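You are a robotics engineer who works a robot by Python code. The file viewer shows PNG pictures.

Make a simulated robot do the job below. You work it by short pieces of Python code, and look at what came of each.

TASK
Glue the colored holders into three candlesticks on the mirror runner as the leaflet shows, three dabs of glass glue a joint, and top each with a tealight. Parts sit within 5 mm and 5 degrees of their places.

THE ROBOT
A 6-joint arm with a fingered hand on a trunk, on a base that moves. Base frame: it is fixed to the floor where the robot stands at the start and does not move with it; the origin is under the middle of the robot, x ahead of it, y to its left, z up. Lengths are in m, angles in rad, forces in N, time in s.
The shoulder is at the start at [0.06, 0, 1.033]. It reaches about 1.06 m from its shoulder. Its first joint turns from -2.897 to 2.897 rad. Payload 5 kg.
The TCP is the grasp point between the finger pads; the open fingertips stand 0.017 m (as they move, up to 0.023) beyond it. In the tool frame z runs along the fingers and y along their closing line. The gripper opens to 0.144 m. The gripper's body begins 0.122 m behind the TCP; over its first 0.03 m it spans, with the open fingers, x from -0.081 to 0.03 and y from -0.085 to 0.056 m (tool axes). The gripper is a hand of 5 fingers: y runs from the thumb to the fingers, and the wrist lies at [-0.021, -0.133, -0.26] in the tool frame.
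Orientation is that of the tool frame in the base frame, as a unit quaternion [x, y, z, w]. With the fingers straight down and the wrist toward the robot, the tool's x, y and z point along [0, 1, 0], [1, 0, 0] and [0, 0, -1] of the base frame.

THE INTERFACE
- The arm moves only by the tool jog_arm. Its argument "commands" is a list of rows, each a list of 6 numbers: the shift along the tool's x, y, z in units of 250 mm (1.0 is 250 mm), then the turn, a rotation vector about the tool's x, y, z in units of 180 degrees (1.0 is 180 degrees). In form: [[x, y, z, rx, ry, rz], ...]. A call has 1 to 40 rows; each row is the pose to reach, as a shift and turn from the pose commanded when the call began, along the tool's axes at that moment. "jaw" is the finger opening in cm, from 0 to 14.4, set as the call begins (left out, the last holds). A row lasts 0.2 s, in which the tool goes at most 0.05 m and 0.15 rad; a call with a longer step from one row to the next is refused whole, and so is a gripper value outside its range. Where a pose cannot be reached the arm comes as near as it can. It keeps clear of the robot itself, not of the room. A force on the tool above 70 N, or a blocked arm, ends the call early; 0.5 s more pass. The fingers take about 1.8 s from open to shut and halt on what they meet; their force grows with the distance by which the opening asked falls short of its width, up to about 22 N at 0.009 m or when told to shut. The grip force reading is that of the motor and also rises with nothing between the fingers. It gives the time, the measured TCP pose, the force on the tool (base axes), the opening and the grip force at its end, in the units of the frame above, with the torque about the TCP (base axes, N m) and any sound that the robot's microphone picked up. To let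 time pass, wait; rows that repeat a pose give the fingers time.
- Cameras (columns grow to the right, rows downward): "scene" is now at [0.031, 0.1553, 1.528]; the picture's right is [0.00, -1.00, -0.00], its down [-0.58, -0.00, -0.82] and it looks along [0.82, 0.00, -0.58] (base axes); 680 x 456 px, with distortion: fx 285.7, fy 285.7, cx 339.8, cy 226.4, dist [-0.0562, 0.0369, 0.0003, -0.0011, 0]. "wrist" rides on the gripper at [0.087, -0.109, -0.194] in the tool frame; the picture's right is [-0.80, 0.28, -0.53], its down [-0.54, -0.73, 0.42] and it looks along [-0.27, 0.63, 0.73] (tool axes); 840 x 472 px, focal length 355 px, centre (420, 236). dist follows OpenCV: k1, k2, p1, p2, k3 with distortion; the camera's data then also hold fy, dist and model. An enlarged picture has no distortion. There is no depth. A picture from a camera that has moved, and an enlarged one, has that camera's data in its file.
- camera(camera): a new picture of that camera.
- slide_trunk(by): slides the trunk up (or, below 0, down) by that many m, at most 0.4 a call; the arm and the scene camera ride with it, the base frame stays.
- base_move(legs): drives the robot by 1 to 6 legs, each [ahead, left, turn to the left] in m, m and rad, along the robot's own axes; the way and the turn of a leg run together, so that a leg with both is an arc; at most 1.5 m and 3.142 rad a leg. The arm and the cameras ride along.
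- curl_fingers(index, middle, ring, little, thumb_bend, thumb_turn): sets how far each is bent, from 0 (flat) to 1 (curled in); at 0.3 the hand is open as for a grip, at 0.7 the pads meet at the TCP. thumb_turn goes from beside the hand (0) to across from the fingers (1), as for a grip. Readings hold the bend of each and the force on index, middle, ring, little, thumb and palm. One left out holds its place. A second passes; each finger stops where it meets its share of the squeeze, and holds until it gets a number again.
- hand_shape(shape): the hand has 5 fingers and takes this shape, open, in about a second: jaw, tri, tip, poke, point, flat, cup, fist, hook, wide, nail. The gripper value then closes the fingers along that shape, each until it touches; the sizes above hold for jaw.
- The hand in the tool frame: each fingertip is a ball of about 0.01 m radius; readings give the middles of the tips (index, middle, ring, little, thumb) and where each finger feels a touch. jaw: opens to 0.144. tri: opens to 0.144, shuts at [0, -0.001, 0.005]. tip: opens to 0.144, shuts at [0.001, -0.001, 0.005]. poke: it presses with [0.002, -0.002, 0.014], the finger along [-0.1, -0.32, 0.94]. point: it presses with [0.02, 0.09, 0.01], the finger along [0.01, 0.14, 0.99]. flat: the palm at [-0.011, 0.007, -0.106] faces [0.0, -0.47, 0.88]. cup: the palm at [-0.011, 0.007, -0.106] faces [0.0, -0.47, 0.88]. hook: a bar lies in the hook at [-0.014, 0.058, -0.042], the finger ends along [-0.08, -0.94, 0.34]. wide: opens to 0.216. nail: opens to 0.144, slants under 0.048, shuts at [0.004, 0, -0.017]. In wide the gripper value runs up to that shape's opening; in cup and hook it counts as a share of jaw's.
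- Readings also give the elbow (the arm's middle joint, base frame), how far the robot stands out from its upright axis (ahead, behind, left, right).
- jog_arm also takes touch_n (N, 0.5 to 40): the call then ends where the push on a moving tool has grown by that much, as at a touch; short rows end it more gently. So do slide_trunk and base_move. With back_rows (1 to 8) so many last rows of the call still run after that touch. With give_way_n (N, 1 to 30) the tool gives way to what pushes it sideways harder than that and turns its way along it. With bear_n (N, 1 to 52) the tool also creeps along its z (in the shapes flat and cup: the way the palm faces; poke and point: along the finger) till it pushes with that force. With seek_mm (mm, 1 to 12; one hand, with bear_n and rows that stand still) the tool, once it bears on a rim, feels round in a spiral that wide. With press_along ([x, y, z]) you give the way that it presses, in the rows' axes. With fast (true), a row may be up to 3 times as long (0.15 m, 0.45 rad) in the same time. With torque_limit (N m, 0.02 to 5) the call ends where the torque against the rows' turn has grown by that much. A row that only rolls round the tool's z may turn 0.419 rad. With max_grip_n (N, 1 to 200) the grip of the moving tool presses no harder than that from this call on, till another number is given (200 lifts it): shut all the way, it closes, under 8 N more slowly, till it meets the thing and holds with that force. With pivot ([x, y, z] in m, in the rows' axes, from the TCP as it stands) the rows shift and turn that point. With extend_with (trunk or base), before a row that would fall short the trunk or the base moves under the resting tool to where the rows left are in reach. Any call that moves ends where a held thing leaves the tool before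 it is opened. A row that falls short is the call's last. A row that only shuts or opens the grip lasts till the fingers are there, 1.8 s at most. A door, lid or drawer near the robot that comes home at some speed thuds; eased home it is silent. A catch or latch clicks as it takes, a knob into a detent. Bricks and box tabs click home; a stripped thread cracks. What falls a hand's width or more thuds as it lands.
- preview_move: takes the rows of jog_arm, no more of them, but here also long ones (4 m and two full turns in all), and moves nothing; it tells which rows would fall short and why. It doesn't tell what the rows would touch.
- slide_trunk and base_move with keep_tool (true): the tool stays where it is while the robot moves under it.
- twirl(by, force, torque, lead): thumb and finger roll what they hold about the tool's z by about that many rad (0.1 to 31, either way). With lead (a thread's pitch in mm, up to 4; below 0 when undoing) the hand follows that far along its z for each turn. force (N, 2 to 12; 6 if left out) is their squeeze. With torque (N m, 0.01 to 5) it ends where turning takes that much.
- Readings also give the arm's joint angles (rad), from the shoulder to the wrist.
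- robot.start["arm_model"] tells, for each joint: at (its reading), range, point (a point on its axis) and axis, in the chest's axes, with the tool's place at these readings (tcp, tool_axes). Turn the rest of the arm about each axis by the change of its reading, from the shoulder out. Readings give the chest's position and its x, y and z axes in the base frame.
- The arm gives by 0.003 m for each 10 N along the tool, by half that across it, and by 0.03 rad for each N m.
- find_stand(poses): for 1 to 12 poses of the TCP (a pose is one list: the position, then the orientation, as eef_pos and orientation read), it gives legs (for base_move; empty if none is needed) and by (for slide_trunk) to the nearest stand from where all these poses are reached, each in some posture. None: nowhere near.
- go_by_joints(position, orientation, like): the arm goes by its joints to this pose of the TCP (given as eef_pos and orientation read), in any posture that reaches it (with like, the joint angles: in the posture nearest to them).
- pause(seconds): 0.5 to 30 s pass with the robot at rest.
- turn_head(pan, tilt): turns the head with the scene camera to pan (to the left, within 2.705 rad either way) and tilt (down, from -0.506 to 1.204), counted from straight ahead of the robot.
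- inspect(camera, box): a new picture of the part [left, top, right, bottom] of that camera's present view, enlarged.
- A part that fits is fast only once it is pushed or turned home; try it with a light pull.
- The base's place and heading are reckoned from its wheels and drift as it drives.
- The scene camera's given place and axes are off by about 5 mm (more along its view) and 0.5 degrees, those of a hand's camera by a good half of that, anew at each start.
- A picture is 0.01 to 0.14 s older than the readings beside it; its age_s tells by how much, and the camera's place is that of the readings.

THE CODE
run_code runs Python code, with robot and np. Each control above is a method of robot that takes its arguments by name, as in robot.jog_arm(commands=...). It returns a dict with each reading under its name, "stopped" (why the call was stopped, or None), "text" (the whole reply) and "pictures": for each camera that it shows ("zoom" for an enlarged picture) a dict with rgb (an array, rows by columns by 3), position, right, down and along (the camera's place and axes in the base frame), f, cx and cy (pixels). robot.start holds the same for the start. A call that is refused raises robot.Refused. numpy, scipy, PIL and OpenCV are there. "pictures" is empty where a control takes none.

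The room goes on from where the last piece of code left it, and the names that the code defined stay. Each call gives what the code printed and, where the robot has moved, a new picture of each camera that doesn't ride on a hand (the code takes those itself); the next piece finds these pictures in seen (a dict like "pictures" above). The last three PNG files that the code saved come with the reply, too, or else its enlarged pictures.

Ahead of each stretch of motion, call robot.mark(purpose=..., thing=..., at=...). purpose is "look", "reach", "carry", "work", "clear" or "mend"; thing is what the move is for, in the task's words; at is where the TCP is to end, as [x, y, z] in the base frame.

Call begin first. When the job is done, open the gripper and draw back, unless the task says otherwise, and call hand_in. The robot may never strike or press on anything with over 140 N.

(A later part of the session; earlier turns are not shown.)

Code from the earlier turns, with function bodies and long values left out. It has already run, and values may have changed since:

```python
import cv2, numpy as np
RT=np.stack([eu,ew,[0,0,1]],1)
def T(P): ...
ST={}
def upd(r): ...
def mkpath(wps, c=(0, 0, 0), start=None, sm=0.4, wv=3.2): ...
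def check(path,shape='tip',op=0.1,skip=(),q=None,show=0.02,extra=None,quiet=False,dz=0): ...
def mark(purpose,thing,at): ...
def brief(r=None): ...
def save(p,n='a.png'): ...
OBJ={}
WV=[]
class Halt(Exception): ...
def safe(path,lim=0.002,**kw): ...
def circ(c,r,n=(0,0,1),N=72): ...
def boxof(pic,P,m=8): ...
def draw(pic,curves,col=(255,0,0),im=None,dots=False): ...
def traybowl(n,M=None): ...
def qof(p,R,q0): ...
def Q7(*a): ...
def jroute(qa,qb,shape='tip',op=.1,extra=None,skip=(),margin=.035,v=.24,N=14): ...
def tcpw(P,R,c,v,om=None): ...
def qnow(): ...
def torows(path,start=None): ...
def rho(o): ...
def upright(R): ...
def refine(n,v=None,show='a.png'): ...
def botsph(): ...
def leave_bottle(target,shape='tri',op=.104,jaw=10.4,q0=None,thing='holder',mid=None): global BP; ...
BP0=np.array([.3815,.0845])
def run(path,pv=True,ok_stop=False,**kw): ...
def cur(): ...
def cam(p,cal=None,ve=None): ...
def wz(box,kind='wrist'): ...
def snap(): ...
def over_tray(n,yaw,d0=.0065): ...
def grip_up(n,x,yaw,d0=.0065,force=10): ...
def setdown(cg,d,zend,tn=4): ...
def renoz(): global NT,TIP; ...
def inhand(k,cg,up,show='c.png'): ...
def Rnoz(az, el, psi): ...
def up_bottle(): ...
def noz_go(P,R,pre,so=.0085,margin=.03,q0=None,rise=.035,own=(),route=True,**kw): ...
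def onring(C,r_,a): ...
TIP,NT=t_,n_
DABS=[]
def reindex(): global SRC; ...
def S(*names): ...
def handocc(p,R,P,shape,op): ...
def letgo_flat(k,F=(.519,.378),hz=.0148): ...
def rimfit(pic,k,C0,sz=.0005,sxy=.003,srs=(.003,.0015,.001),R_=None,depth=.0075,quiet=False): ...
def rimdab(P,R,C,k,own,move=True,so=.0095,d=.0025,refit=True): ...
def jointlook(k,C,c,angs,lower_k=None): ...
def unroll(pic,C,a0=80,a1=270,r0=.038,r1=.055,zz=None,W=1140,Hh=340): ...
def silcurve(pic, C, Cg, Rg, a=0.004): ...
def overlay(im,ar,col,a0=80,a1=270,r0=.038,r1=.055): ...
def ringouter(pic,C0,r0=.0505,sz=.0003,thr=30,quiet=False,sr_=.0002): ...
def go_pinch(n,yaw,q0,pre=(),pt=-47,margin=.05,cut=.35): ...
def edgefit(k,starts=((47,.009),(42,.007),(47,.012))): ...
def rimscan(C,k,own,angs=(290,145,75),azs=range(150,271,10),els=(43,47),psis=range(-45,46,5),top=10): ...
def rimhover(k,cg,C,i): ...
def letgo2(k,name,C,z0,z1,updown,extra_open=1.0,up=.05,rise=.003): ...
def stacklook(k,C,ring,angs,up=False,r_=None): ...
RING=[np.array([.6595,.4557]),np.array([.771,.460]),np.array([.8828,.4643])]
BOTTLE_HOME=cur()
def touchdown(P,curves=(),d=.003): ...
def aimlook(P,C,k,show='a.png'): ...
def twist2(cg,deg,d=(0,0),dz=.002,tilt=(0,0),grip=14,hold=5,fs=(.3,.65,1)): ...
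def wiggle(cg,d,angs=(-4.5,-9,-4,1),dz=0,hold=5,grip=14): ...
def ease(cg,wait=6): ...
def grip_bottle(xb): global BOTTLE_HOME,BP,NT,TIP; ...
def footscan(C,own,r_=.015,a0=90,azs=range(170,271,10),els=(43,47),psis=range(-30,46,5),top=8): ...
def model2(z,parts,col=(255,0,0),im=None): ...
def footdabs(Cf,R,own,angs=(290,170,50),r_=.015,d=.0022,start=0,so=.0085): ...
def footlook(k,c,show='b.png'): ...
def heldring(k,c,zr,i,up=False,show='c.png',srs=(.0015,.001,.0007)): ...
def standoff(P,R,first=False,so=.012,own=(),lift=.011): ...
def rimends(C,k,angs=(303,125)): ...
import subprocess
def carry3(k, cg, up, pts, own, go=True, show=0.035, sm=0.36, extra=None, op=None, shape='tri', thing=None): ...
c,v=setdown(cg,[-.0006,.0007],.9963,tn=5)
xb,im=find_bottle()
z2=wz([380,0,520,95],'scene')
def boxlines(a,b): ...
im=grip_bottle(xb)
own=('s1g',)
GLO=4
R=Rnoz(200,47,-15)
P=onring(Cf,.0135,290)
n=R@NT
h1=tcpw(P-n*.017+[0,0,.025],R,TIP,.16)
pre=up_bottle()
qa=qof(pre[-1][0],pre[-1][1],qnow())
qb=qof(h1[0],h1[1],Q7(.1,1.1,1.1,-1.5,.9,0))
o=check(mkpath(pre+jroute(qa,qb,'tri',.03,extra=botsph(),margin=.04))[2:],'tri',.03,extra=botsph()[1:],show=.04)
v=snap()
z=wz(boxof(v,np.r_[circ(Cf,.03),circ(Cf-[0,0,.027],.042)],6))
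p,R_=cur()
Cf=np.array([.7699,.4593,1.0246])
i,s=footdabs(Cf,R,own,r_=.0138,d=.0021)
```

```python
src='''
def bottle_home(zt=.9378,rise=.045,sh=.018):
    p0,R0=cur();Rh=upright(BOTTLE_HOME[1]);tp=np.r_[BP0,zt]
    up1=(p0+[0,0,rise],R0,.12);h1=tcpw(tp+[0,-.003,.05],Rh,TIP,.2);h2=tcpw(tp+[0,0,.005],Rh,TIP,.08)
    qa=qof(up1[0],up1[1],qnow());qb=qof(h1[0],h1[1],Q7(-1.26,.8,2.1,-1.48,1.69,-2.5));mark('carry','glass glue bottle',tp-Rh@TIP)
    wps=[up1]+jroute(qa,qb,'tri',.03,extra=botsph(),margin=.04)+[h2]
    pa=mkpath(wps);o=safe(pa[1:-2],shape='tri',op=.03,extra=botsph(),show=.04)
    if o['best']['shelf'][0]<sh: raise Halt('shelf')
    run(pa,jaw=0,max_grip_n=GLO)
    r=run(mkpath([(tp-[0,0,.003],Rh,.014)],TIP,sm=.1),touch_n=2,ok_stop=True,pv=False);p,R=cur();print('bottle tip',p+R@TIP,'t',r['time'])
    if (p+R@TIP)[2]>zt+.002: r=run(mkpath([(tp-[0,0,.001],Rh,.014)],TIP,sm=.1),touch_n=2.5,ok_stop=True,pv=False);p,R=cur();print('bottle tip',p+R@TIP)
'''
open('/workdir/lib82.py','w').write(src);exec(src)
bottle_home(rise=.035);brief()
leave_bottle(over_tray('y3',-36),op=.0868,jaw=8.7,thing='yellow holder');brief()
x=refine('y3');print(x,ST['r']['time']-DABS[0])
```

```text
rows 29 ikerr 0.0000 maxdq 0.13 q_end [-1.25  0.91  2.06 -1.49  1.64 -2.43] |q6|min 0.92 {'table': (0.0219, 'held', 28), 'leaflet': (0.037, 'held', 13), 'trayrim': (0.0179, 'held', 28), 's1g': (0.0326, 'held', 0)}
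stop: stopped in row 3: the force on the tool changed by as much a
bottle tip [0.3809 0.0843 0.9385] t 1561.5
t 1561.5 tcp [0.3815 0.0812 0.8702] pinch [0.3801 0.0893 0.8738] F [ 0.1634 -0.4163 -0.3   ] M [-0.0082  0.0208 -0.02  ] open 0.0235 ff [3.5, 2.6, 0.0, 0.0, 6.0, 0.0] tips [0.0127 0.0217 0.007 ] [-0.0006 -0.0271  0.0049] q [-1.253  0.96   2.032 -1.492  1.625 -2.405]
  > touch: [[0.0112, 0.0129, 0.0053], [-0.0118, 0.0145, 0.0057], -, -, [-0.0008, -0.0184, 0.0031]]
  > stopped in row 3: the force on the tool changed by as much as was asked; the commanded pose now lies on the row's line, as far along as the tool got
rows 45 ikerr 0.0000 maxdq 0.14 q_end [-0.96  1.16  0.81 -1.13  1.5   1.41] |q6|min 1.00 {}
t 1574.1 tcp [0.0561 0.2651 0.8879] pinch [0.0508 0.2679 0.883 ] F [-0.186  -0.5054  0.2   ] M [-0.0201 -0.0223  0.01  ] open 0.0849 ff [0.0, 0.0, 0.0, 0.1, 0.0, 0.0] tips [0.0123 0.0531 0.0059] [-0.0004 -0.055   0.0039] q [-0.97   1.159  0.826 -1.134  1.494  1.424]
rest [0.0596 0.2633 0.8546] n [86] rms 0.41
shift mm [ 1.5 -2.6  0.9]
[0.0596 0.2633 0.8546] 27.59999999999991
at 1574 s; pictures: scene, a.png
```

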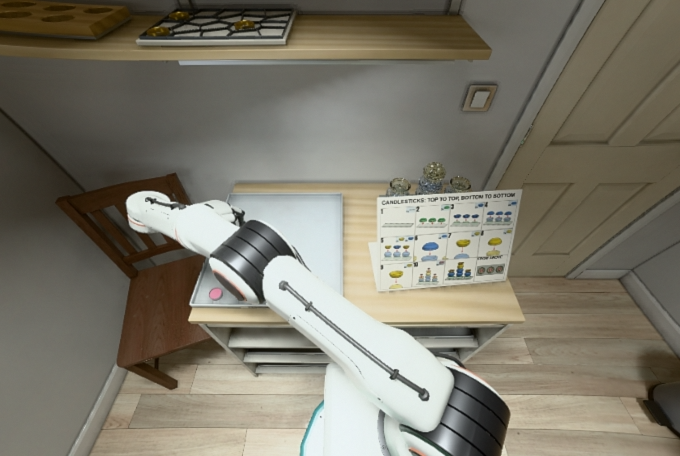

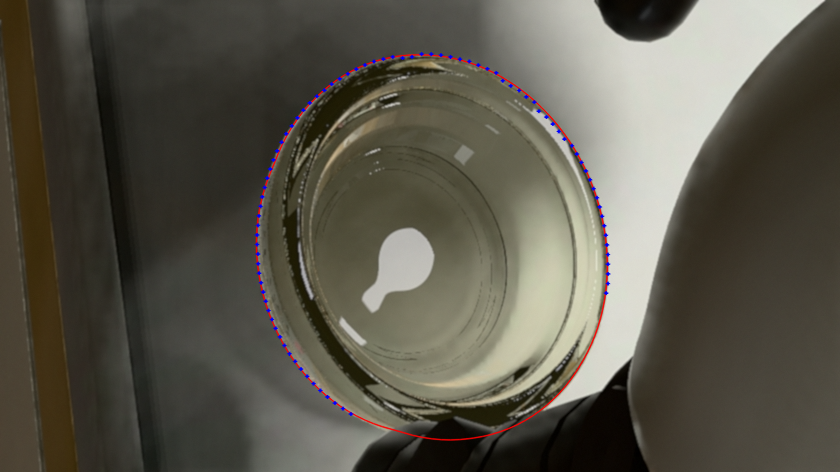

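```python
v=WV[-1];ZIN=wz(boxof(v,traybowl('y3'),4));XIN=x.copy()
cg0=grip_up('y3',x,-36)
if ST['r']['finger forces'][4]<7: upd(robot.jog_arm(commands=[[0]*6]*2,jaw=0,max_grip_n=10));brief();snap()
cgm=inhand('y',cg0,True);print(cg0,cgm)
p0,R0=cur();c0=p0+R0@cgm
pts=[(c0+[0,0,.045],None,.1),((.25,.33,.975),-34,.24),((.47,.385,1.03),-24,.24),((.62,.405,1.055),-8,.22),((.70,.422,1.067),10,.18),((.755,.45,1.066),27,.1),((.7703,.4596,1.059),33,.06)]
pa=carry3('y',cgm,True,pts,'s1g',go=False,show=.04);print(len(pa));print(np.round([np.r_[p+R_@cgm,np.degrees(np.arctan2(-R_[0,1],R_[1,1]))] for p,R_ in pa],3))
```

```text
rows 5 ikerr 0.0000 maxdq 0.02 q_end [-0.97  1.2   0.84 -1.12  1.45  1.48] |q6|min 1.45 {}
t 1577.1 tcp [0.0611 0.2643 0.8526] pinch [0.0558 0.2677 0.8477] F [0.4832 0.2377 0.    ] M [ 0.0149 -0.0134 -0.01  ] open 0.0671 ff [5.6, 4.5, 0.0, 0.0, 9.6, 0.0] tips [0.0123 0.0442 0.0053] [ 0.0002 -0.045   0.0044] q [-0.967  1.208  0.826 -1.122  1.456  1.47 ]
  > mean force: [0.07, 0.07, 0.23]
  > touch: [[0.0109, 0.0362, 0.006], [-0.0098, 0.0359, 0.0053], -, -, [0.001, -0.0367, 0.0041]]
cg model [ 0.001  -0.0011 -0.0011] seen [ 0.001   0.0005 -0.0011] touch y 0.00017499999999999807
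[ 0.001  -0.0011 -0.0011] [ 0.001  -0.0003 -0.0011]
rows 24 ikerr 0.0000 maxdq 0.43 q_end [ 0.4   0.76  1.1   0.35  1.13 -1.57] |q6|min 0.45 {'shelf': (0.008, 'j6', 19), 's1f': (0.0349, 'held', 23), 's1g': (0.0079, 'held', 23)}
rows 3 ikerr 0.0000 maxdq 0.04 q_end [ 0.4   0.77  1.09  0.34  1.15 -1.58] |q6|min 1.10 {'shelf': (0.023, 'j6', 0)}
28
[[  0.06    0.264   0.856 -36.238]
 [  0.06    0.264   0.866 -36.238]
 [  0.06    0.264   0.884 -36.234]
 [  0.076   0.269   0.903 -36.054]
 [  0.113   0.282   0.92  -35.62 ]
 [  0.154   0.297   0.937 -35.129]
 [  0.196   0.311   0.953 -34.637]
 [  0.238   0.325   0.969 -33.984]
 [  0.281   0.338   0.983 -32.555]
 [  0.326   0.349   0.994 -30.55 ]
 [  0.37    0.36    1.005 -28.526]
 [  0.415   0.371   1.016 -26.502]
 [  0.459   0.382   1.027 -24.165]
 [  0.502   0.389   1.035 -20.535]
 [  0.545   0.395   1.042 -16.035]
 [  0.587   0.401   1.049 -11.508]
 [  0.625   0.406   1.056  -6.305]
 [  0.655   0.412   1.06   -0.072]
 [  0.683   0.419   1.064   6.318]
 [  0.704   0.425   1.067  11.449]
 [  0.717   0.431   1.067  15.228]
 [  0.729   0.437   1.066  18.836]
 [  0.74    0.442   1.066  22.444]
 [  0.751   0.448   1.066  25.884]
 [  0.759   0.453   1.064  28.584]
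 [  0.765   0.456   1.062  30.761]
 [  0.769   0.459   1.06   32.466]
 [  0.77    0.46    1.059  33.   ]]
at 1577 s; pictures: scene, c.png
```

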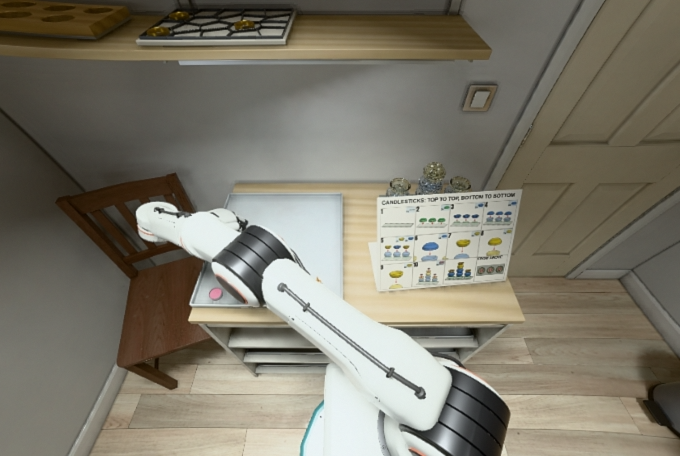

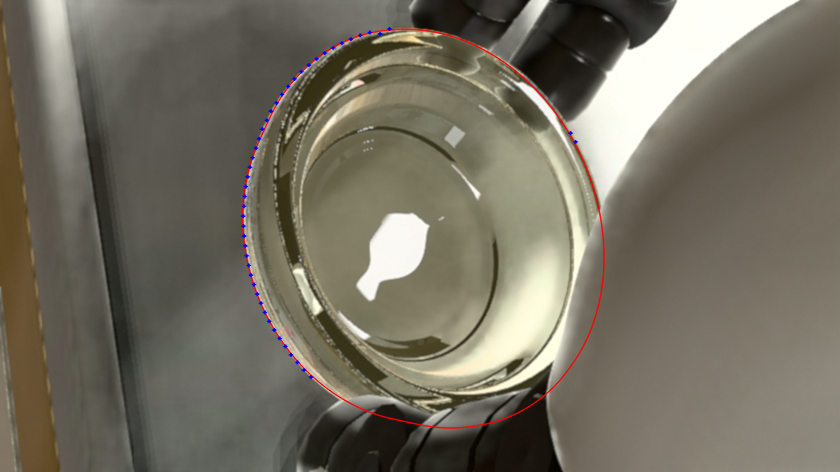

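```python
for pts in ([(c0+[0,0,.045],None,.1),((.25,.33,.975),-34,.24),((.47,.38,1.03),-26,.24),((.62,.392,1.052),-10,.22),((.70,.398,1.064),8,.2),((.757,.415,1.065),30,.14),((.769,.448,1.064),37,.1),((.7703,.4596,1.059),38,.06)],
            [(c0+[0,0,.045],None,.1),((.25,.33,.975),-34,.24),((.47,.38,1.03),-28,.24),((.62,.392,1.052),-16,.22),((.71,.398,1.064),0,.2),((.765,.412,1.065),24,.14),((.771,.448,1.064),34,.1),((.7703,.4596,1.059),35,.06)]):
    pa=carry3('y',cgm,True,pts,'s1g',go=False,show=.045);print(len(pa))
```

```text
rows 23 ikerr 0.0000 maxdq 0.49 q_end [ 0.41  0.8   1.04  0.32  1.23 -1.67] |q6|min 0.43 {'shelf': (0.0095, 'j6', 18), 's1f': (0.0355, 'held', 22), 's1g': (0.0085, 'held', 22)}
rows 3 ikerr 0.0000 maxdq 0.08 q_end [ 0.41  0.81  1.02  0.32  1.24 -1.68] |q6|min 1.19 {'shelf': (0.0306, 'j6', 0)}
27
rows 24 ikerr 0.0000 maxdq 0.52 q_end [ 0.41  0.78  1.08  0.34  1.18 -1.62] |q6|min 0.44 {'shelf': (0.0123, 'j6', 19), 's1f': (0.0355, 'held', 23), 's1g': (0.0085, 'held', 23)}
rows 3 ikerr 0.0000 maxdq 0.06 q_end [ 0.41  0.79  1.06  0.33  1.18 -1.62] |q6|min 1.14 {'shelf': (0.0288, 'j6', 0)}
28
at 1577 s; pictures: none, as the robot has not moved
```

```python
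cm2=cam(z2)
def ray(cm,uv): 
    d=cm['along']+cm['right']*(uv[0]-cm['cx'])/cm['f']+cm['down']*(uv[1]-cm['cy'])/cm['f'];return cm['position'],d
for ww in (.60,.615,.63):
    o_,d=ray(cm2,(384,71));B=o_+d*(ww-o_[1])/d[1]
    o_,d=ray(cm2,(536,234));Ft=o_+d*(B[2]-o_[2])/d[2]
    o_,d=ray(cm2,(522,281));Fb=o_+d*(Ft[1]-o_[1])/d[1]
    o_,d=ray(cm2,(355,305));L=[o_+d*(w_-o_[1])/d[1] for w_ in (Ft[1],Ft[1]+.02,Ft[1]+.04)]
    o_,d=ray(cm2,(440,295));K=[o_+d*(w_-o_[1])/d[1] for w_ in (Ft[1],Ft[1]+.02)]
    print(ww,'back',B,'front top',Ft,'front bottom',Fb,'\n  light',L,'\n  bracket',K)
print(robot.start['pictures']['scene']['position'])
from PIL import Image
im0=robot.start['pictures']['scene']['rgb'];save(cv2.resize(im0,None,fx=1.6,fy=1.6,interpolation=cv2.INTER_CUBIC),'a.png')
```

```text
0.6 back [0.7614 0.6    1.4211] front top [0.7626 0.3539 1.4211] front bottom [0.7642 0.3539 1.4019] 
  light [array([0.691 , 0.3539, 1.3919]), array([0.6985, 0.3739, 1.3844]), array([0.7059, 0.3939, 1.3768])] 
  bracket [array([0.7288, 0.3539, 1.3961]), array([0.7375, 0.3739, 1.3887])]
0.615 back [0.7666 0.615  1.4175] front top [0.7679 0.3648 1.4175] front bottom [0.7696 0.3648 1.398 ] 
  light [array([0.6951, 0.3648, 1.3878]), array([0.7026, 0.3848, 1.3802]), array([0.71  , 0.4048, 1.3727])] 
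  bracket [array([0.7336, 0.3648, 1.3921]), array([0.7422, 0.3848, 1.3846])]
0.63 back [0.7719 0.63   1.4138] front top [0.7732 0.3757 1.4138] front bottom [0.7749 0.3757 1.394 ] 
  light [array([0.6992, 0.3757, 1.3837]), array([0.7066, 0.3957, 1.3761]), array([0.7141, 0.4157, 1.3685])] 
  bracket [array([0.7383, 0.3757, 1.388 ]), array([0.7469, 0.3957, 1.3806])]
[0.031  0.1553 1.528 ]
at 1577 s; pictures: a.png
```

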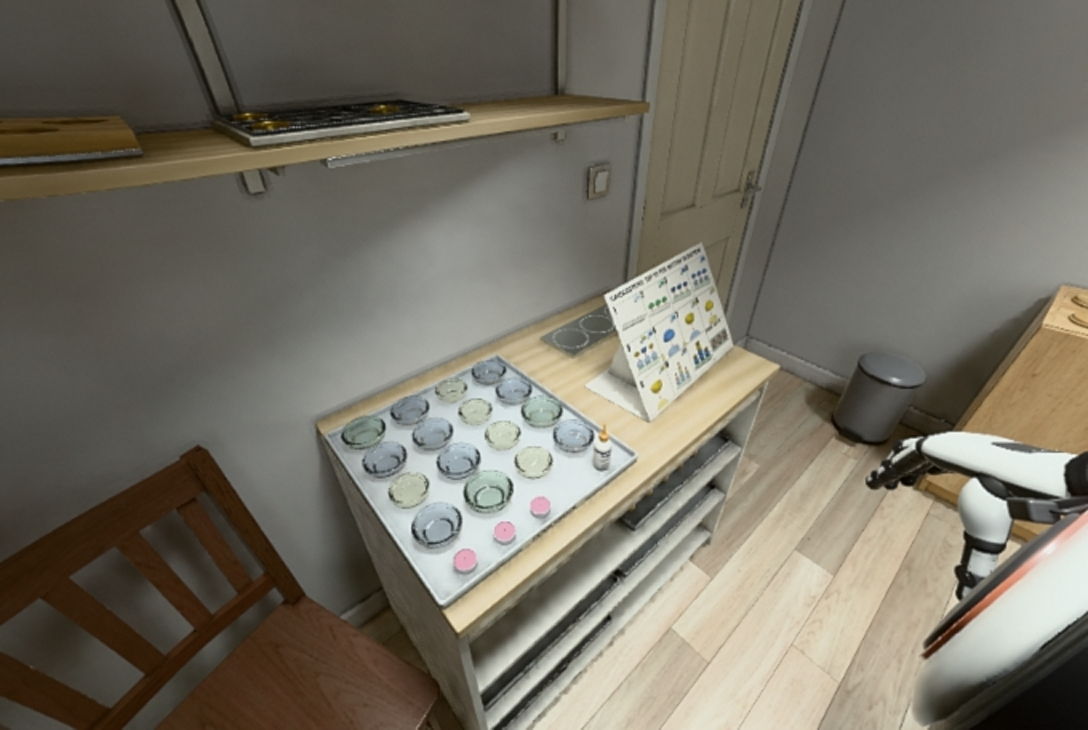

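```python
cg=np.array([.001,.0001,-.0011])
pts=[(c0+[0,0,.045],None,.1),((.25,.33,.975),-34,.24),((.47,.38,1.03),-28,.24),((.62,.392,1.052),-16,.2),((.71,.398,1.065),0,.17),((.765,.412,1.066),24,.14),((.771,.448,1.065),34,.1),((.7703,.4596,1.0595),35,.06)]
carry3('y',cg,True,pts,'s1g');brief()
v=snap();p,R=cur();c=p+R@cg;print(c,ST['r']['time']-DABS[0])
xh,xr=heldring('y',c,c[2],1,up=True)
```

```text
rows 25 ikerr 0.0000 maxdq 0.43 q_end [ 0.41  0.78  1.08  0.34  1.18 -1.62] |q6|min 0.44 {'shelf': (0.0117, 'j6', 19), 's1g': (0.0091, 'held', 24)}
rows 3 ikerr 0.0000 maxdq 0.06 q_end [ 0.41  0.79  1.07  0.33  1.19 -1.62] |q6|min 1.15 {'shelf': (0.0285, 'j6', 0)}
Traceback (most recent call last):
  File "code412", line 3, in <module>
    carry3('y',cg,True,pts,'s1g');brief()
    ~~~~~~^^^^^^^^^^^^^^^^^^^^^^^
TypeError: 'numpy.ndarray' object is not callable
at 1577 s; pictures: none, as the robot has not moved
```

```python
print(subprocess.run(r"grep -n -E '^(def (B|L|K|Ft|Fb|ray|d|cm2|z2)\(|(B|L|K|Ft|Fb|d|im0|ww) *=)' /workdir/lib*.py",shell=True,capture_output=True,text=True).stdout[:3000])
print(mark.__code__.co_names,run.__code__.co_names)
S('mark','run','prev')
```

```text
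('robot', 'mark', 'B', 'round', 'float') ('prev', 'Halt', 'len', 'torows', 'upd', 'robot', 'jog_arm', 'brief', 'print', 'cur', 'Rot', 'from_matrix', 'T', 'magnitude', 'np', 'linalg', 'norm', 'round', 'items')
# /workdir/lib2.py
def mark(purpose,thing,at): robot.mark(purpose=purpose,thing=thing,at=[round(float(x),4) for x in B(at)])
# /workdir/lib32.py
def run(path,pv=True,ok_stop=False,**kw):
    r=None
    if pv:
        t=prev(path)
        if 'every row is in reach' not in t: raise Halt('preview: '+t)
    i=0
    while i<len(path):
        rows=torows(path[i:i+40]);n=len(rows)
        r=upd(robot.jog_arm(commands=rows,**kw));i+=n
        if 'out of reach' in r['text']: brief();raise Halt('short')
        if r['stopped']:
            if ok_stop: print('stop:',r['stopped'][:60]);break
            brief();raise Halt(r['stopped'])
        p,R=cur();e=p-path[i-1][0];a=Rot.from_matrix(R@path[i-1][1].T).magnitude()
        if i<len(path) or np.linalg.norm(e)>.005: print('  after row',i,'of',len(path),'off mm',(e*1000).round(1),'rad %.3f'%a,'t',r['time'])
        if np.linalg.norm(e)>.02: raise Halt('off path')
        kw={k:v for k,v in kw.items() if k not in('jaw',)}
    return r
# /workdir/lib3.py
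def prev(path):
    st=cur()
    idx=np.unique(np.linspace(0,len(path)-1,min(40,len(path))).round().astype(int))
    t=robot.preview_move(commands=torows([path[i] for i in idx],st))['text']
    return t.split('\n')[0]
at 1577 s; pictures: none, as the robot has not moved
```

```python
print(subprocess.run(r"grep -n -E '\b(B|L|K|ray)\(' /workdir/lib*.py | cut -c1-260 | head -40; ls /workdir | head -20; grep -n -E '(^|;|def )(B|L|K|W)(=|\()' /workdir/*.py | cut -c1-300",shell=True,capture_output=True,text=True).stdout[:7000])
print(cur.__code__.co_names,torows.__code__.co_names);S('cur','torows','chest','cam','onz')
```

```text
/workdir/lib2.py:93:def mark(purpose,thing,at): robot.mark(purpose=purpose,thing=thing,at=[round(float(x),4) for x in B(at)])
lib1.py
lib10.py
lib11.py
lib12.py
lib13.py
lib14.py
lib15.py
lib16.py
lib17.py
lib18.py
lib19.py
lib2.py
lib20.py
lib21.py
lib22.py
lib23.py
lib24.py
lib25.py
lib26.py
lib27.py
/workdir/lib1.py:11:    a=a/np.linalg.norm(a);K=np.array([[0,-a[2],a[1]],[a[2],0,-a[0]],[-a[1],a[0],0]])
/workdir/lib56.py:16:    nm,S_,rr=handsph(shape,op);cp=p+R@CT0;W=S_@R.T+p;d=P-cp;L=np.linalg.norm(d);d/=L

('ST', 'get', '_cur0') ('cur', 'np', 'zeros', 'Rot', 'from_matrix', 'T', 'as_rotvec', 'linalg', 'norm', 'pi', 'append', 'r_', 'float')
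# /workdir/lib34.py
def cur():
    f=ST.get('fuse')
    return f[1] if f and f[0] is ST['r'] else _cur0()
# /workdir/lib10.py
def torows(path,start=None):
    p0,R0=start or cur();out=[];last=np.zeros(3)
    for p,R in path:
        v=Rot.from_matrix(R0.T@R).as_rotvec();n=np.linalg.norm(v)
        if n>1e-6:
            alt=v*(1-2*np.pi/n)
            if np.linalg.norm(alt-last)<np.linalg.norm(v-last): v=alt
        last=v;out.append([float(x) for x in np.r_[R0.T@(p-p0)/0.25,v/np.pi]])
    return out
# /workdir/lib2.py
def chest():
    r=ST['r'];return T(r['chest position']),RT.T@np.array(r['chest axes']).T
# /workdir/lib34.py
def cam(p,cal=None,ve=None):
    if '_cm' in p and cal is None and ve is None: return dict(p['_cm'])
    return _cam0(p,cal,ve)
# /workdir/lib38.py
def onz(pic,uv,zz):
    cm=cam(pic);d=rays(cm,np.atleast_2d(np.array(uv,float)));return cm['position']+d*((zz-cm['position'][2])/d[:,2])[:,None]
at 1577 s; pictures: none, as the robot has not moved
```

```python
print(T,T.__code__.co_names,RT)
print(subprocess.run(r"grep -n -E '\bT\(|\bRT\b' /workdir/lib*.py | cut -c1-220 | head -12",shell=True,capture_output=True,text=True).stdout[:3000])
t0_=T(np.zeros(3));print(t0_,T([1,0,0])-t0_,RT.T@np.array([1,0,0]))
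def B(p): return RT@(np.array(p,float)-T(np.zeros(3)))
pp=np.array(ST['r']['eef_pos']) if 'eef_pos' in ST['r'] else None
print(pp,B(T(pp)),T(pp),cur()[0])
open('/workdir/lib83.py','w').write("def B(p): return RT@(np.array(p,float)-T(np.zeros(3)))\n")
# any other helper names clobbered?
import types,builtins
bad=set()
for nme,fn in list(globals().items()):
    if isinstance(fn,types.FunctionType):
        for g in fn.__code__.co_names:
            if g in ('L','K','Ft','Fb','d','ray','im0','ww','o_','cm2','z2','w','o','A','B_'): bad.add((nme,g))
print(sorted(bad))
```

```text
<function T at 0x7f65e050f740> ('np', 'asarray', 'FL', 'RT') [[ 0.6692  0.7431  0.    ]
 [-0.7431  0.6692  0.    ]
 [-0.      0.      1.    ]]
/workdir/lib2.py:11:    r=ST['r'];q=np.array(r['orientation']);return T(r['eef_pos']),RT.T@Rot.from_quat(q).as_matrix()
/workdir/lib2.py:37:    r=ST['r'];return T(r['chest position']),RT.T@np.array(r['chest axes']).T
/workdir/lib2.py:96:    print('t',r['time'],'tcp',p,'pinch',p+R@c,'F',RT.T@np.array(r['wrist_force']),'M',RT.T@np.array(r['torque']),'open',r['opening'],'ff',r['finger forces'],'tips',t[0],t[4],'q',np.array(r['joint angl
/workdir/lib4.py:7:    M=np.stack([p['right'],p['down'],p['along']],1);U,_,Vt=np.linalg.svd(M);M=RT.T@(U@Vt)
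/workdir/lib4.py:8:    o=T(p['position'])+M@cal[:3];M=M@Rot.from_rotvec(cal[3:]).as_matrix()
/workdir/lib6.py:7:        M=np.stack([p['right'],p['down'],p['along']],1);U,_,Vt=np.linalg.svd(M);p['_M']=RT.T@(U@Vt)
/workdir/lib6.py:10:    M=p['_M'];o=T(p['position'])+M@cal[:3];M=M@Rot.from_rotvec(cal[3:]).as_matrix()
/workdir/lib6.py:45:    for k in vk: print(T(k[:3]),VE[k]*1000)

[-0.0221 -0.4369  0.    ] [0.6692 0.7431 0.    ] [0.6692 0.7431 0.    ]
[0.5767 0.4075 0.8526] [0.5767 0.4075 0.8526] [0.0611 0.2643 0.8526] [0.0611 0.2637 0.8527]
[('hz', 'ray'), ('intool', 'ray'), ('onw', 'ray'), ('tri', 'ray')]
at 1577 s; pictures: none, as the robot has not moved
```

```python
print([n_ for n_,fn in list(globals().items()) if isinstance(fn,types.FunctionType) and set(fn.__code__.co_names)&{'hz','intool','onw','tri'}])
carry3('y',cg,True,pts,'s1g');brief()
v=snap();p,R=cur();c=p+R@cg;print(c,ST['r']['time']-DABS[0])
xh,xr=heldring('y',c,c[2],1,up=True)
```

```text
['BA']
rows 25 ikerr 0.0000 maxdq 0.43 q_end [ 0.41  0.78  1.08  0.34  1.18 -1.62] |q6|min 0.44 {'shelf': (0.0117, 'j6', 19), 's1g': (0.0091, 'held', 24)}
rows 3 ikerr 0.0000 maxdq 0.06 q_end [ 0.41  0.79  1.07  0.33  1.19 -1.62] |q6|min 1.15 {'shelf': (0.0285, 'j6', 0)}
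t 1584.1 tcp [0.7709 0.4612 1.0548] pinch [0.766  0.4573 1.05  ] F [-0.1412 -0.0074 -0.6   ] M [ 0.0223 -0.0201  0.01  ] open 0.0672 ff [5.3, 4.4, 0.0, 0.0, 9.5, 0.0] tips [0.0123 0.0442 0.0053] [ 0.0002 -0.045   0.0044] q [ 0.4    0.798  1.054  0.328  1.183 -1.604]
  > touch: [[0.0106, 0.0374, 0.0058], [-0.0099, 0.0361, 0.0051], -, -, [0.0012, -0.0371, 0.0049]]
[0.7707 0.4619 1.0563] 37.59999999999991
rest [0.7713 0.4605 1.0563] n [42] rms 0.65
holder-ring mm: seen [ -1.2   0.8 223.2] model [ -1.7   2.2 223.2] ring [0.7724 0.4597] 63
at 1584 s; pictures: scene, c.png
```

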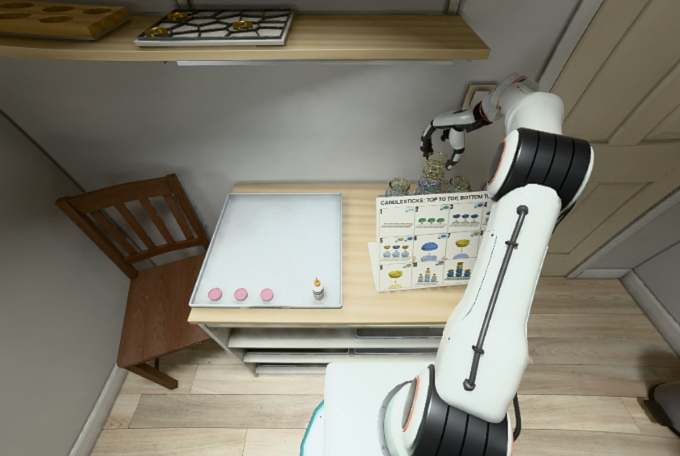

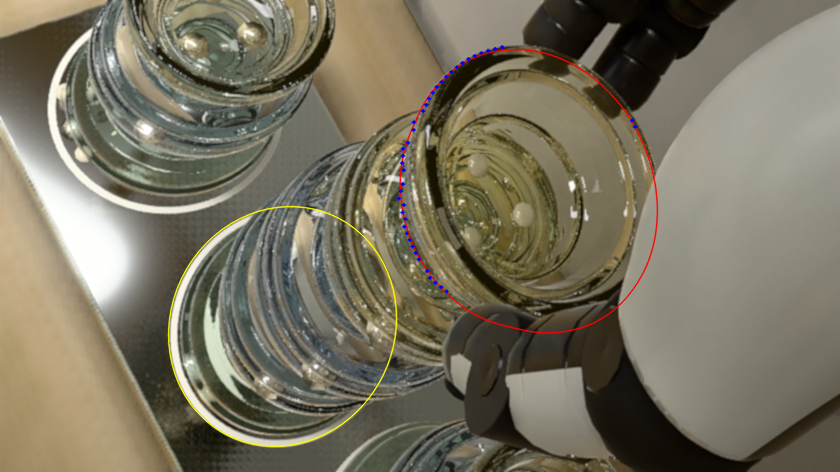

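```python
c,v=setdown(cg,[.0003,-.0013],1.0503,tn=5)
z=footlook('y',c)
xh,xr=heldring('y',c,1.0508,1,up=True)
```

```text
stop: stopped in row 5: the force on the tool changed by as much a
t 1585.7 tcp [0.7723 0.4602 1.05  ] pinch [0.7679 0.4562 1.0455] F [-0.654   0.3198  1.1   ] M [-0.0364  0.0193 -0.01  ] open 0.0676 ff [5.4, 4.4, 0.1, 0.0, 9.6, 0.1] tips [0.0123 0.0442 0.0053] [-0.0004 -0.0458  0.0037] q [ 0.401  0.798  1.065  0.335  1.175 -1.611]
  > touch: [[0.0109, 0.0376, 0.0046], [-0.0096, 0.0355, 0.0055], -, -, [0.0022, -0.0372, 0.0043]]
  > stopped in row 5: the force on the tool changed by as much as was asked; the commanded pose now lies on the row's line, as far along as the tool got
held by model [0.7712 0.4605 1.0519] since first dab 39.2
rest [0.7712 0.4596 1.0508] n [41] rms 0.64
holder-ring mm: seen [ -1.3  -0.2 217.7] model [ -1.3   0.7 218.9] ring [0.7725 0.4598] 60
at 1586 s; pictures: scene, b.png, c.png
```

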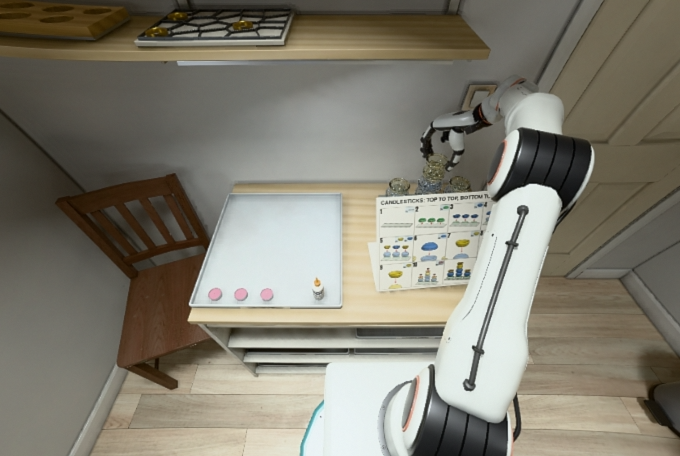

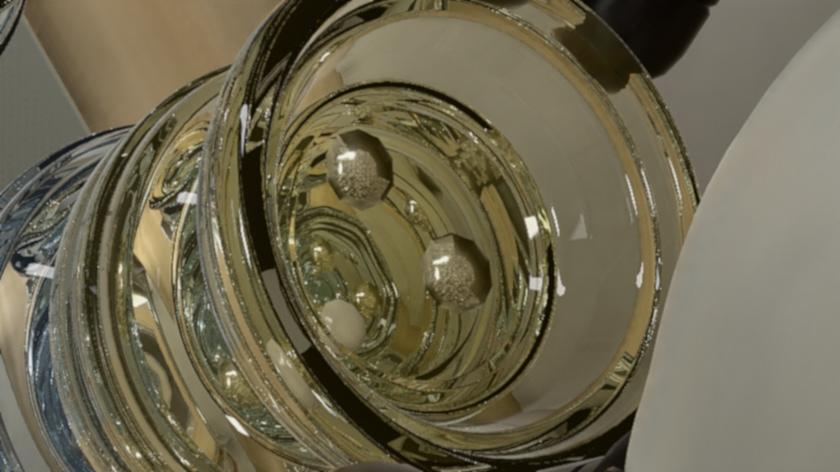

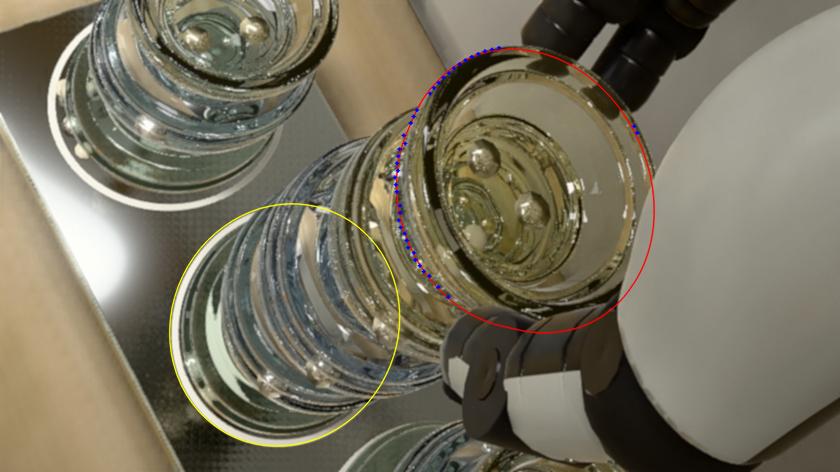

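```python
mark('work','yellow holder, pressed home on its glue',cur()[0])
c=twist2(cg,8,(0,0),dz=.0022,tilt=(.55,.2),grip=10,fs=(.4,.8,1))
z=footlook('y',c)
xh,xr=heldring('y',c,1.0508,1,up=True)
```

```text
t 1587.3 tcp [0.771  0.4611 1.0512] pinch [0.7671 0.4565 1.0467] F [-0.2455 -0.7209  2.1   ] M [-0.0409 -0.0305  0.    ] open 0.0675 ff [4.6, 4.9, 0.0, 0.1, 9.6, 0.0] tips [0.0123 0.0442 0.0053] [-0.0004 -0.0458  0.0037] q [ 0.412  0.862  0.96   0.309  1.321 -1.775]
  > mean force: [0.21, -0.31, 2.79]
  > touch: [[0.0111, 0.0365, 0.0057], [-0.01, 0.0347, 0.0048], -, -, [0.0018, -0.0374, 0.0038]]
held by model [0.7707 0.4603 1.0514] since 40.8
rest [0.7709 0.4593 1.0508] n [44] rms 0.64
holder-ring mm: seen [ -1.3  -0.4 217.7] model [ -1.6   0.6 218.3] ring [0.7723 0.4598] 57
at 1587 s; pictures: scene, b.png, c.png
```

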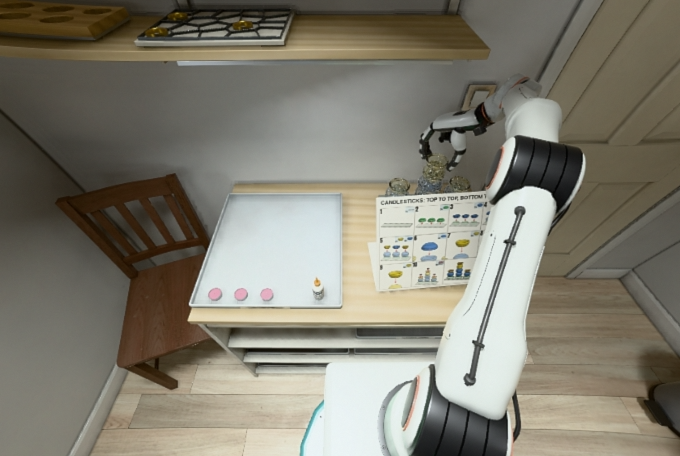

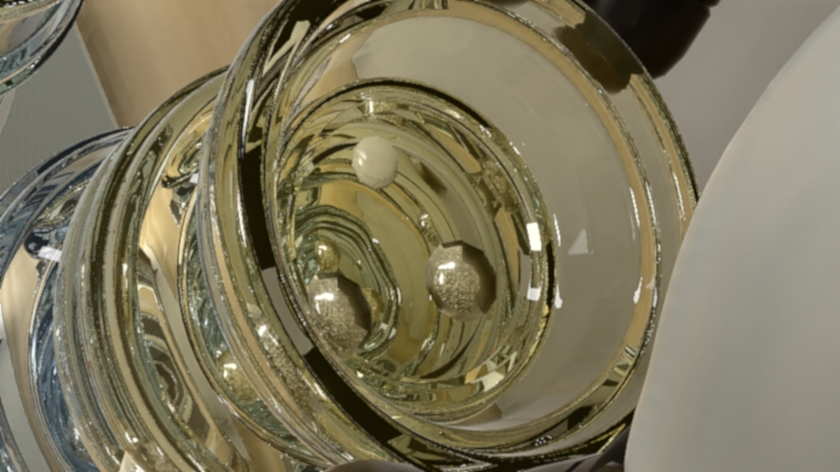

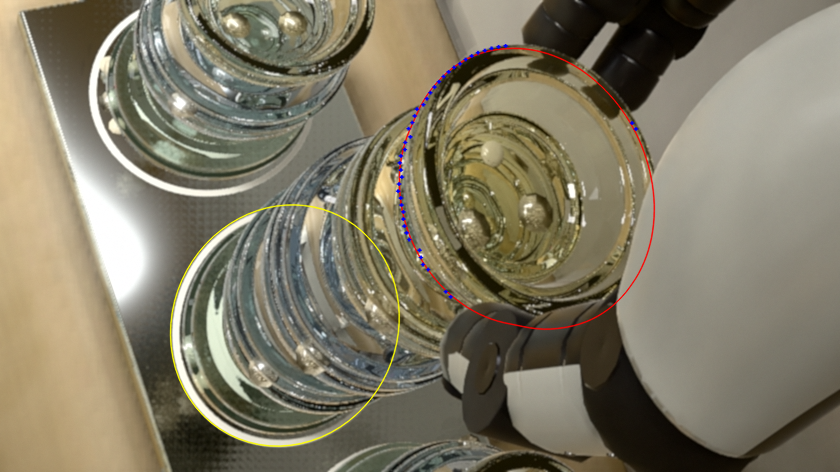

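```python
c=twist2(cg,3,(0,0),dz=.0025,tilt=(-.08,-.32),grip=10,fs=(.5,1),hold=4)
z=footlook('y',c)
xh,xr=heldring('y',c,1.0508,1,up=True)
```

```text
t 1588.6 tcp [0.7709 0.4615 1.051 ] pinch [0.7668 0.4562 1.0463] F [ 0.8769 -0.5206  5.6   ] M [-0.0498  0.0045 -0.13  ] open 0.0671 ff [4.3, 4.7, 0.0, 0.0, 9.4, 0.1] tips [0.0123 0.0442 0.0053] [ 0.0012 -0.0458  0.0039] q [ 0.412  0.888  0.915  0.283  1.372 -1.82 ]
  > mean force: [-0.4, -0.84, 5.79]
  > touch: [[0.0107, 0.0373, 0.006], [-0.0099, 0.035, 0.0047], -, -, [0.0015, -0.0367, 0.0038]]
held by model [0.7712 0.4612 1.0524] since 42.1
rest [0.7718 0.46   1.0508] n [38] rms 0.65
holder-ring mm: seen [ -1.3  -1.1 217.7] model [ -1.9   0.1 219.3] ring [0.7731 0.4611] 59
at 1589 s; pictures: scene, b.png, c.png
```

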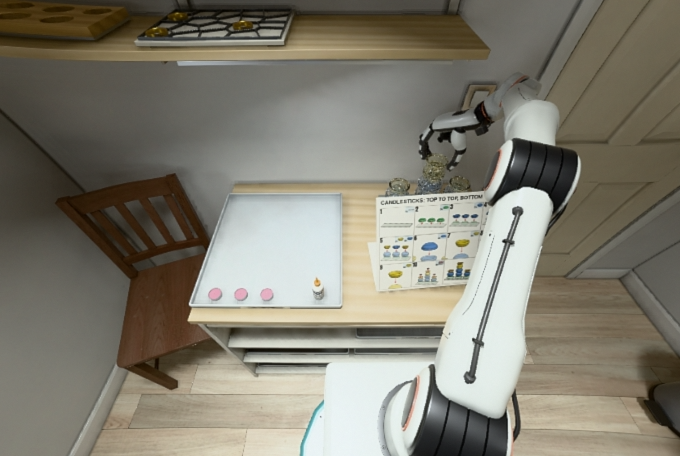

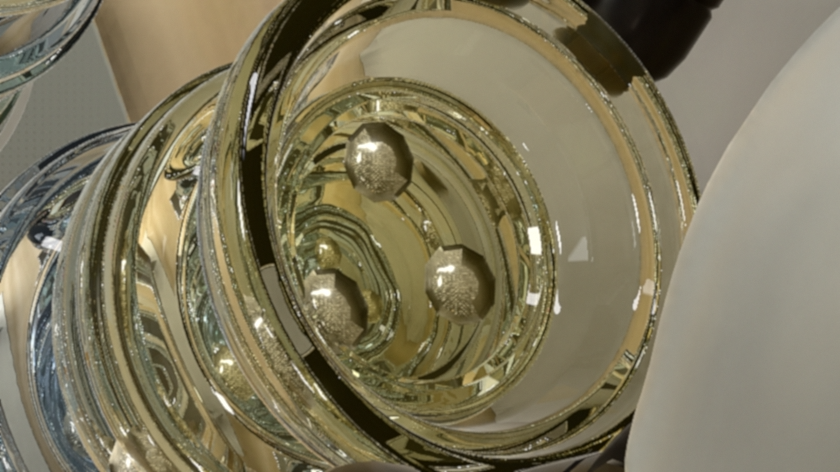

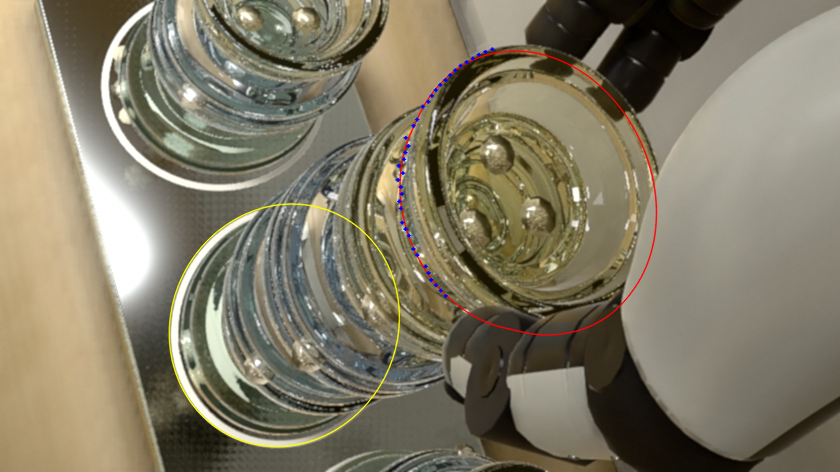

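```python
ease(cg,wait=1)
pre=letgo2('y','s1h',[.7700,.4594],1.0238,1.0520,1,extra_open=1.1,up=.03,rise=.001)
pa=mkpath(pre);safe(pa,shape='tri',op=.087,lim=-.003,show=.045)
run(pa,pv=False);brief()
xh,xr=stacklook('y',[.771,.4597,1.0513],RING[1],None,up=True)
z=footlook('y',xh)
print(xh,ST['r']['time']-DABS[0])
```

```text
ease: turn -1.3 up 0.0016
t 1590.7 tcp [0.7707 0.4614 1.0509] pinch [0.767  0.4571 1.0458] F [-1.1003 -0.624   3.4   ] M [-0.0387 -0.0728  0.07  ] open 0.0686 ff [2.4, 2.5, 0.0, 0.1, 4.6, 0.1] tips [0.012  0.0451 0.006 ] [-0.0006 -0.0461  0.0041] q [ 0.412  0.881  0.925  0.288  1.36  -1.805]
  > mean force: [-0.93, 0.07, 3.36]
  > touch: [[0.0103, 0.0356, 0.0051], [-0.0098, 0.0357, 0.0046], -, -, [0.0004, -0.0371, 0.0056]]
open 0.0881 [0.0, 0.0, 0.1, 0.0, 0.1, 0.0]
rows 4 ikerr 0.0000 maxdq 0.03 q_end [ 0.41  0.87  0.87  0.25  1.43 -1.78] |q6|min 1.36 {'shelf': (0.0318, 'j6', 3), 's1f': (0.0411, 'ttip', 0), 's1g': (0.0246, 'ttip', 0), 's1h': (0.005, 'ttip', 0)}
t 1594.7 tcp [0.7714 0.4615 1.0825] pinch [0.7677 0.4562 1.0773] F [-0.3494 -0.0891 -0.5   ] M [ 0.0007 -0.0141  0.    ] open 0.0881 ff [0.0, 0.0, 0.0, 0.0, 0.0, 0.0] tips [0.0125 0.053  0.0054] [ 0.0002 -0.0553  0.0049] q [ 0.412  0.864  0.876  0.248  1.424 -1.782]
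ring outer [0.7723 0.4606 0.8331 0.0508] n 58 rms 0.15
rest [0.7708 0.4612 1.0514] n [89] rms 0.67
holder-ring mm [ -1.5   0.6 218.3]
[0.7708 0.4612 1.0514] 48.200000000000045
at 1595 s; pictures: scene, a.png, b.png
```

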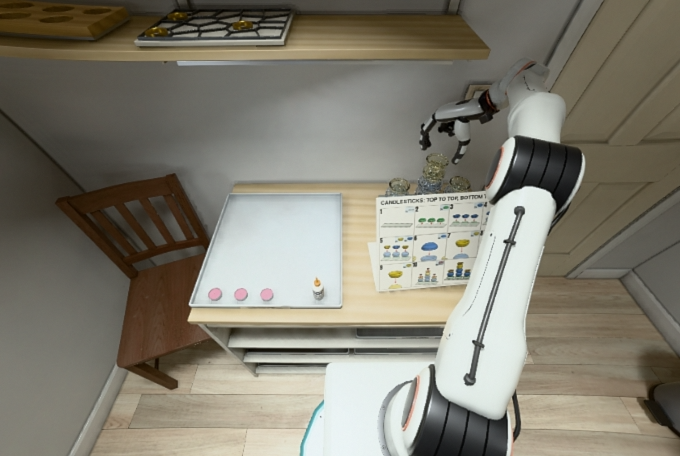

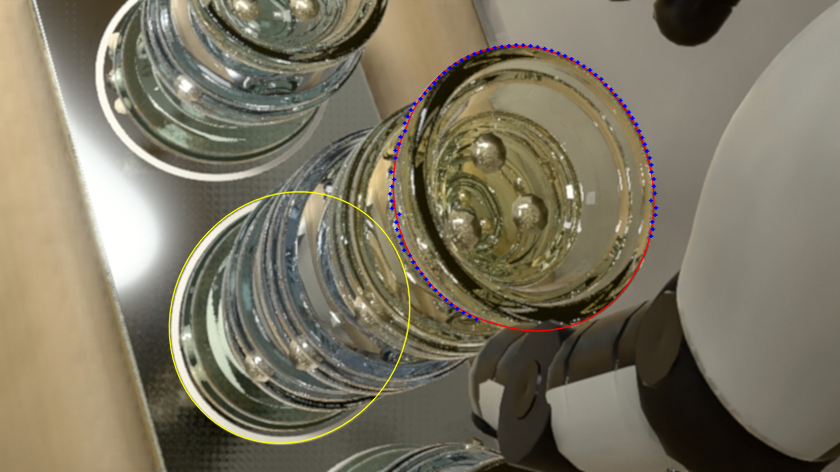

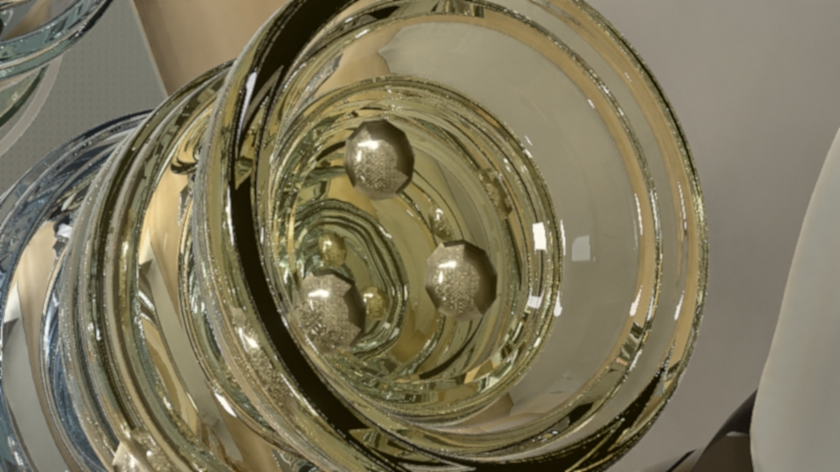

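```python
sv=robot.camera(camera='scene')['pictures']['scene'];sv['kind']='scene'
ZS=[]
for n_ in ('t1','t2','t3'):
    o_=OBJ[n_];ZS.append(wz(boxof(sv,np.r_[circ([o_[0],o_[1],.8266],.024),circ([o_[0],o_[1],.85],.024)],3),'scene'))
save(np.hstack([z_['rgb'][:,110:570] for z_ in ZS]),'a.png')
x_=XIN
save(draw(ZIN,[circ(x_,.0335),circ(x_-[0,0,.021],.021),circ(x_-[0,0,.021],.019)]),'b.png');save(ZIN['rgb'],'c.png')
S('edges','silres','bowlpts','fitrest','wz','boxof','sd_bowl')
```

```text
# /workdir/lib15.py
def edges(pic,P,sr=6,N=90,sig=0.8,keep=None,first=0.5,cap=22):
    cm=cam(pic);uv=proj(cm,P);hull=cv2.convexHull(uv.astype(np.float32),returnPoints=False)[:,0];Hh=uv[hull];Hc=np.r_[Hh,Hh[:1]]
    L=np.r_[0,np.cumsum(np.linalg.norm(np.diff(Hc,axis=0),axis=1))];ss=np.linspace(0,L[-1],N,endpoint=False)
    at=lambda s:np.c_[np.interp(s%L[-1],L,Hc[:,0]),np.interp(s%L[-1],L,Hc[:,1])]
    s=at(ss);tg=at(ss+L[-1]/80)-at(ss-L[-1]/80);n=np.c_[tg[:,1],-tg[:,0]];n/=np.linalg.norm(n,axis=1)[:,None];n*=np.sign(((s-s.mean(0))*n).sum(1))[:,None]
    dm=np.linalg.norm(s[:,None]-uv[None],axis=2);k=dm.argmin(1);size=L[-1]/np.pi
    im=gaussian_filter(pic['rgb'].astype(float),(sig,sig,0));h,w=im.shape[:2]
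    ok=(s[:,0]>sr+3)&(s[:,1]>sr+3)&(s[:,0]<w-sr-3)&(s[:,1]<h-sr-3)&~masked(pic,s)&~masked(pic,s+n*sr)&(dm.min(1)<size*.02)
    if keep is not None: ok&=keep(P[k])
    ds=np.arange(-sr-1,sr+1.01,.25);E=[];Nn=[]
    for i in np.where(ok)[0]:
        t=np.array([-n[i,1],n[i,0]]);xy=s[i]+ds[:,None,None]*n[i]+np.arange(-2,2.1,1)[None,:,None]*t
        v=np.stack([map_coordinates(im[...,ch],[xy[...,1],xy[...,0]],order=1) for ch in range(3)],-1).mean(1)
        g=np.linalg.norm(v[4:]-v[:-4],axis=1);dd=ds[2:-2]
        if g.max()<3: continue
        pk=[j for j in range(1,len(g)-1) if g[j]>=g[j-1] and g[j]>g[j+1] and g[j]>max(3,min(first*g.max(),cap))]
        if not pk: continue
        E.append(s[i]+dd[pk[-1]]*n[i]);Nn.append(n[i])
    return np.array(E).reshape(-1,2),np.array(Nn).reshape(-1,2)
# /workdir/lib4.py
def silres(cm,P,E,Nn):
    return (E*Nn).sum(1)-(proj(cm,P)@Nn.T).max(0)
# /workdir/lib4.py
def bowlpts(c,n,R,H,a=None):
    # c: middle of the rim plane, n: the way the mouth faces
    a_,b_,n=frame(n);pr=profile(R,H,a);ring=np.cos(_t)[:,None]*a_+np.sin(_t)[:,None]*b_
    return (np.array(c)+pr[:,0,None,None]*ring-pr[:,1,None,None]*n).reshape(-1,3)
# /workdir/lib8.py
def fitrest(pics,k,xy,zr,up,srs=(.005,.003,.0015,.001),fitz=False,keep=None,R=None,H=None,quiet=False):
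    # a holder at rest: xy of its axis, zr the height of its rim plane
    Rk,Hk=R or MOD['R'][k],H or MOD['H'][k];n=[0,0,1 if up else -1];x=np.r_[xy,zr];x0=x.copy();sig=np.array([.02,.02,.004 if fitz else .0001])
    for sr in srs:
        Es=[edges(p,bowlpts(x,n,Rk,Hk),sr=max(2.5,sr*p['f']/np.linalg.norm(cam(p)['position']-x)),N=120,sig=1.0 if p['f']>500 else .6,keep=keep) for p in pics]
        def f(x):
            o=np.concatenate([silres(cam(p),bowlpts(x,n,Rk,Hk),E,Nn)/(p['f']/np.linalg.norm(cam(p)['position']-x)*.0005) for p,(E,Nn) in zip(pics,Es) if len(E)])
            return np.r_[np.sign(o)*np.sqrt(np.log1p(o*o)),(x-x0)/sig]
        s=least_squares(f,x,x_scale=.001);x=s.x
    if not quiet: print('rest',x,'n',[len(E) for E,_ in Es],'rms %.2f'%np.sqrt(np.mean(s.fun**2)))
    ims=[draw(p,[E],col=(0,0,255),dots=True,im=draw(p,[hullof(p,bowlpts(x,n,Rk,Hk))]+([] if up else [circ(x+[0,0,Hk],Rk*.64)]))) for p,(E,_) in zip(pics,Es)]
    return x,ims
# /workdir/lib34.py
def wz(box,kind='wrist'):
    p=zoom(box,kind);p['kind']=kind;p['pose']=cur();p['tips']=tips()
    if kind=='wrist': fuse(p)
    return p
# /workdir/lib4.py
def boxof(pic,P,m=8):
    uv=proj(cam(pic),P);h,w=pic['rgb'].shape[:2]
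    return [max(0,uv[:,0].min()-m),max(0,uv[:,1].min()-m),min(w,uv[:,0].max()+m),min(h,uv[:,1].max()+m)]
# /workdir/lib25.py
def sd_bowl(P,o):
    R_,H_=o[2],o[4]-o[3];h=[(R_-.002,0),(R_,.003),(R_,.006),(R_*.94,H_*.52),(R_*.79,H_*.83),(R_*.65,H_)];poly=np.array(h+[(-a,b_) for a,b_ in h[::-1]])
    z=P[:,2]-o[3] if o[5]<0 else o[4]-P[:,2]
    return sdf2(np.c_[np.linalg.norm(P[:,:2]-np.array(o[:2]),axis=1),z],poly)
at 1595 s; pictures: a.png, b.png, c.png
```

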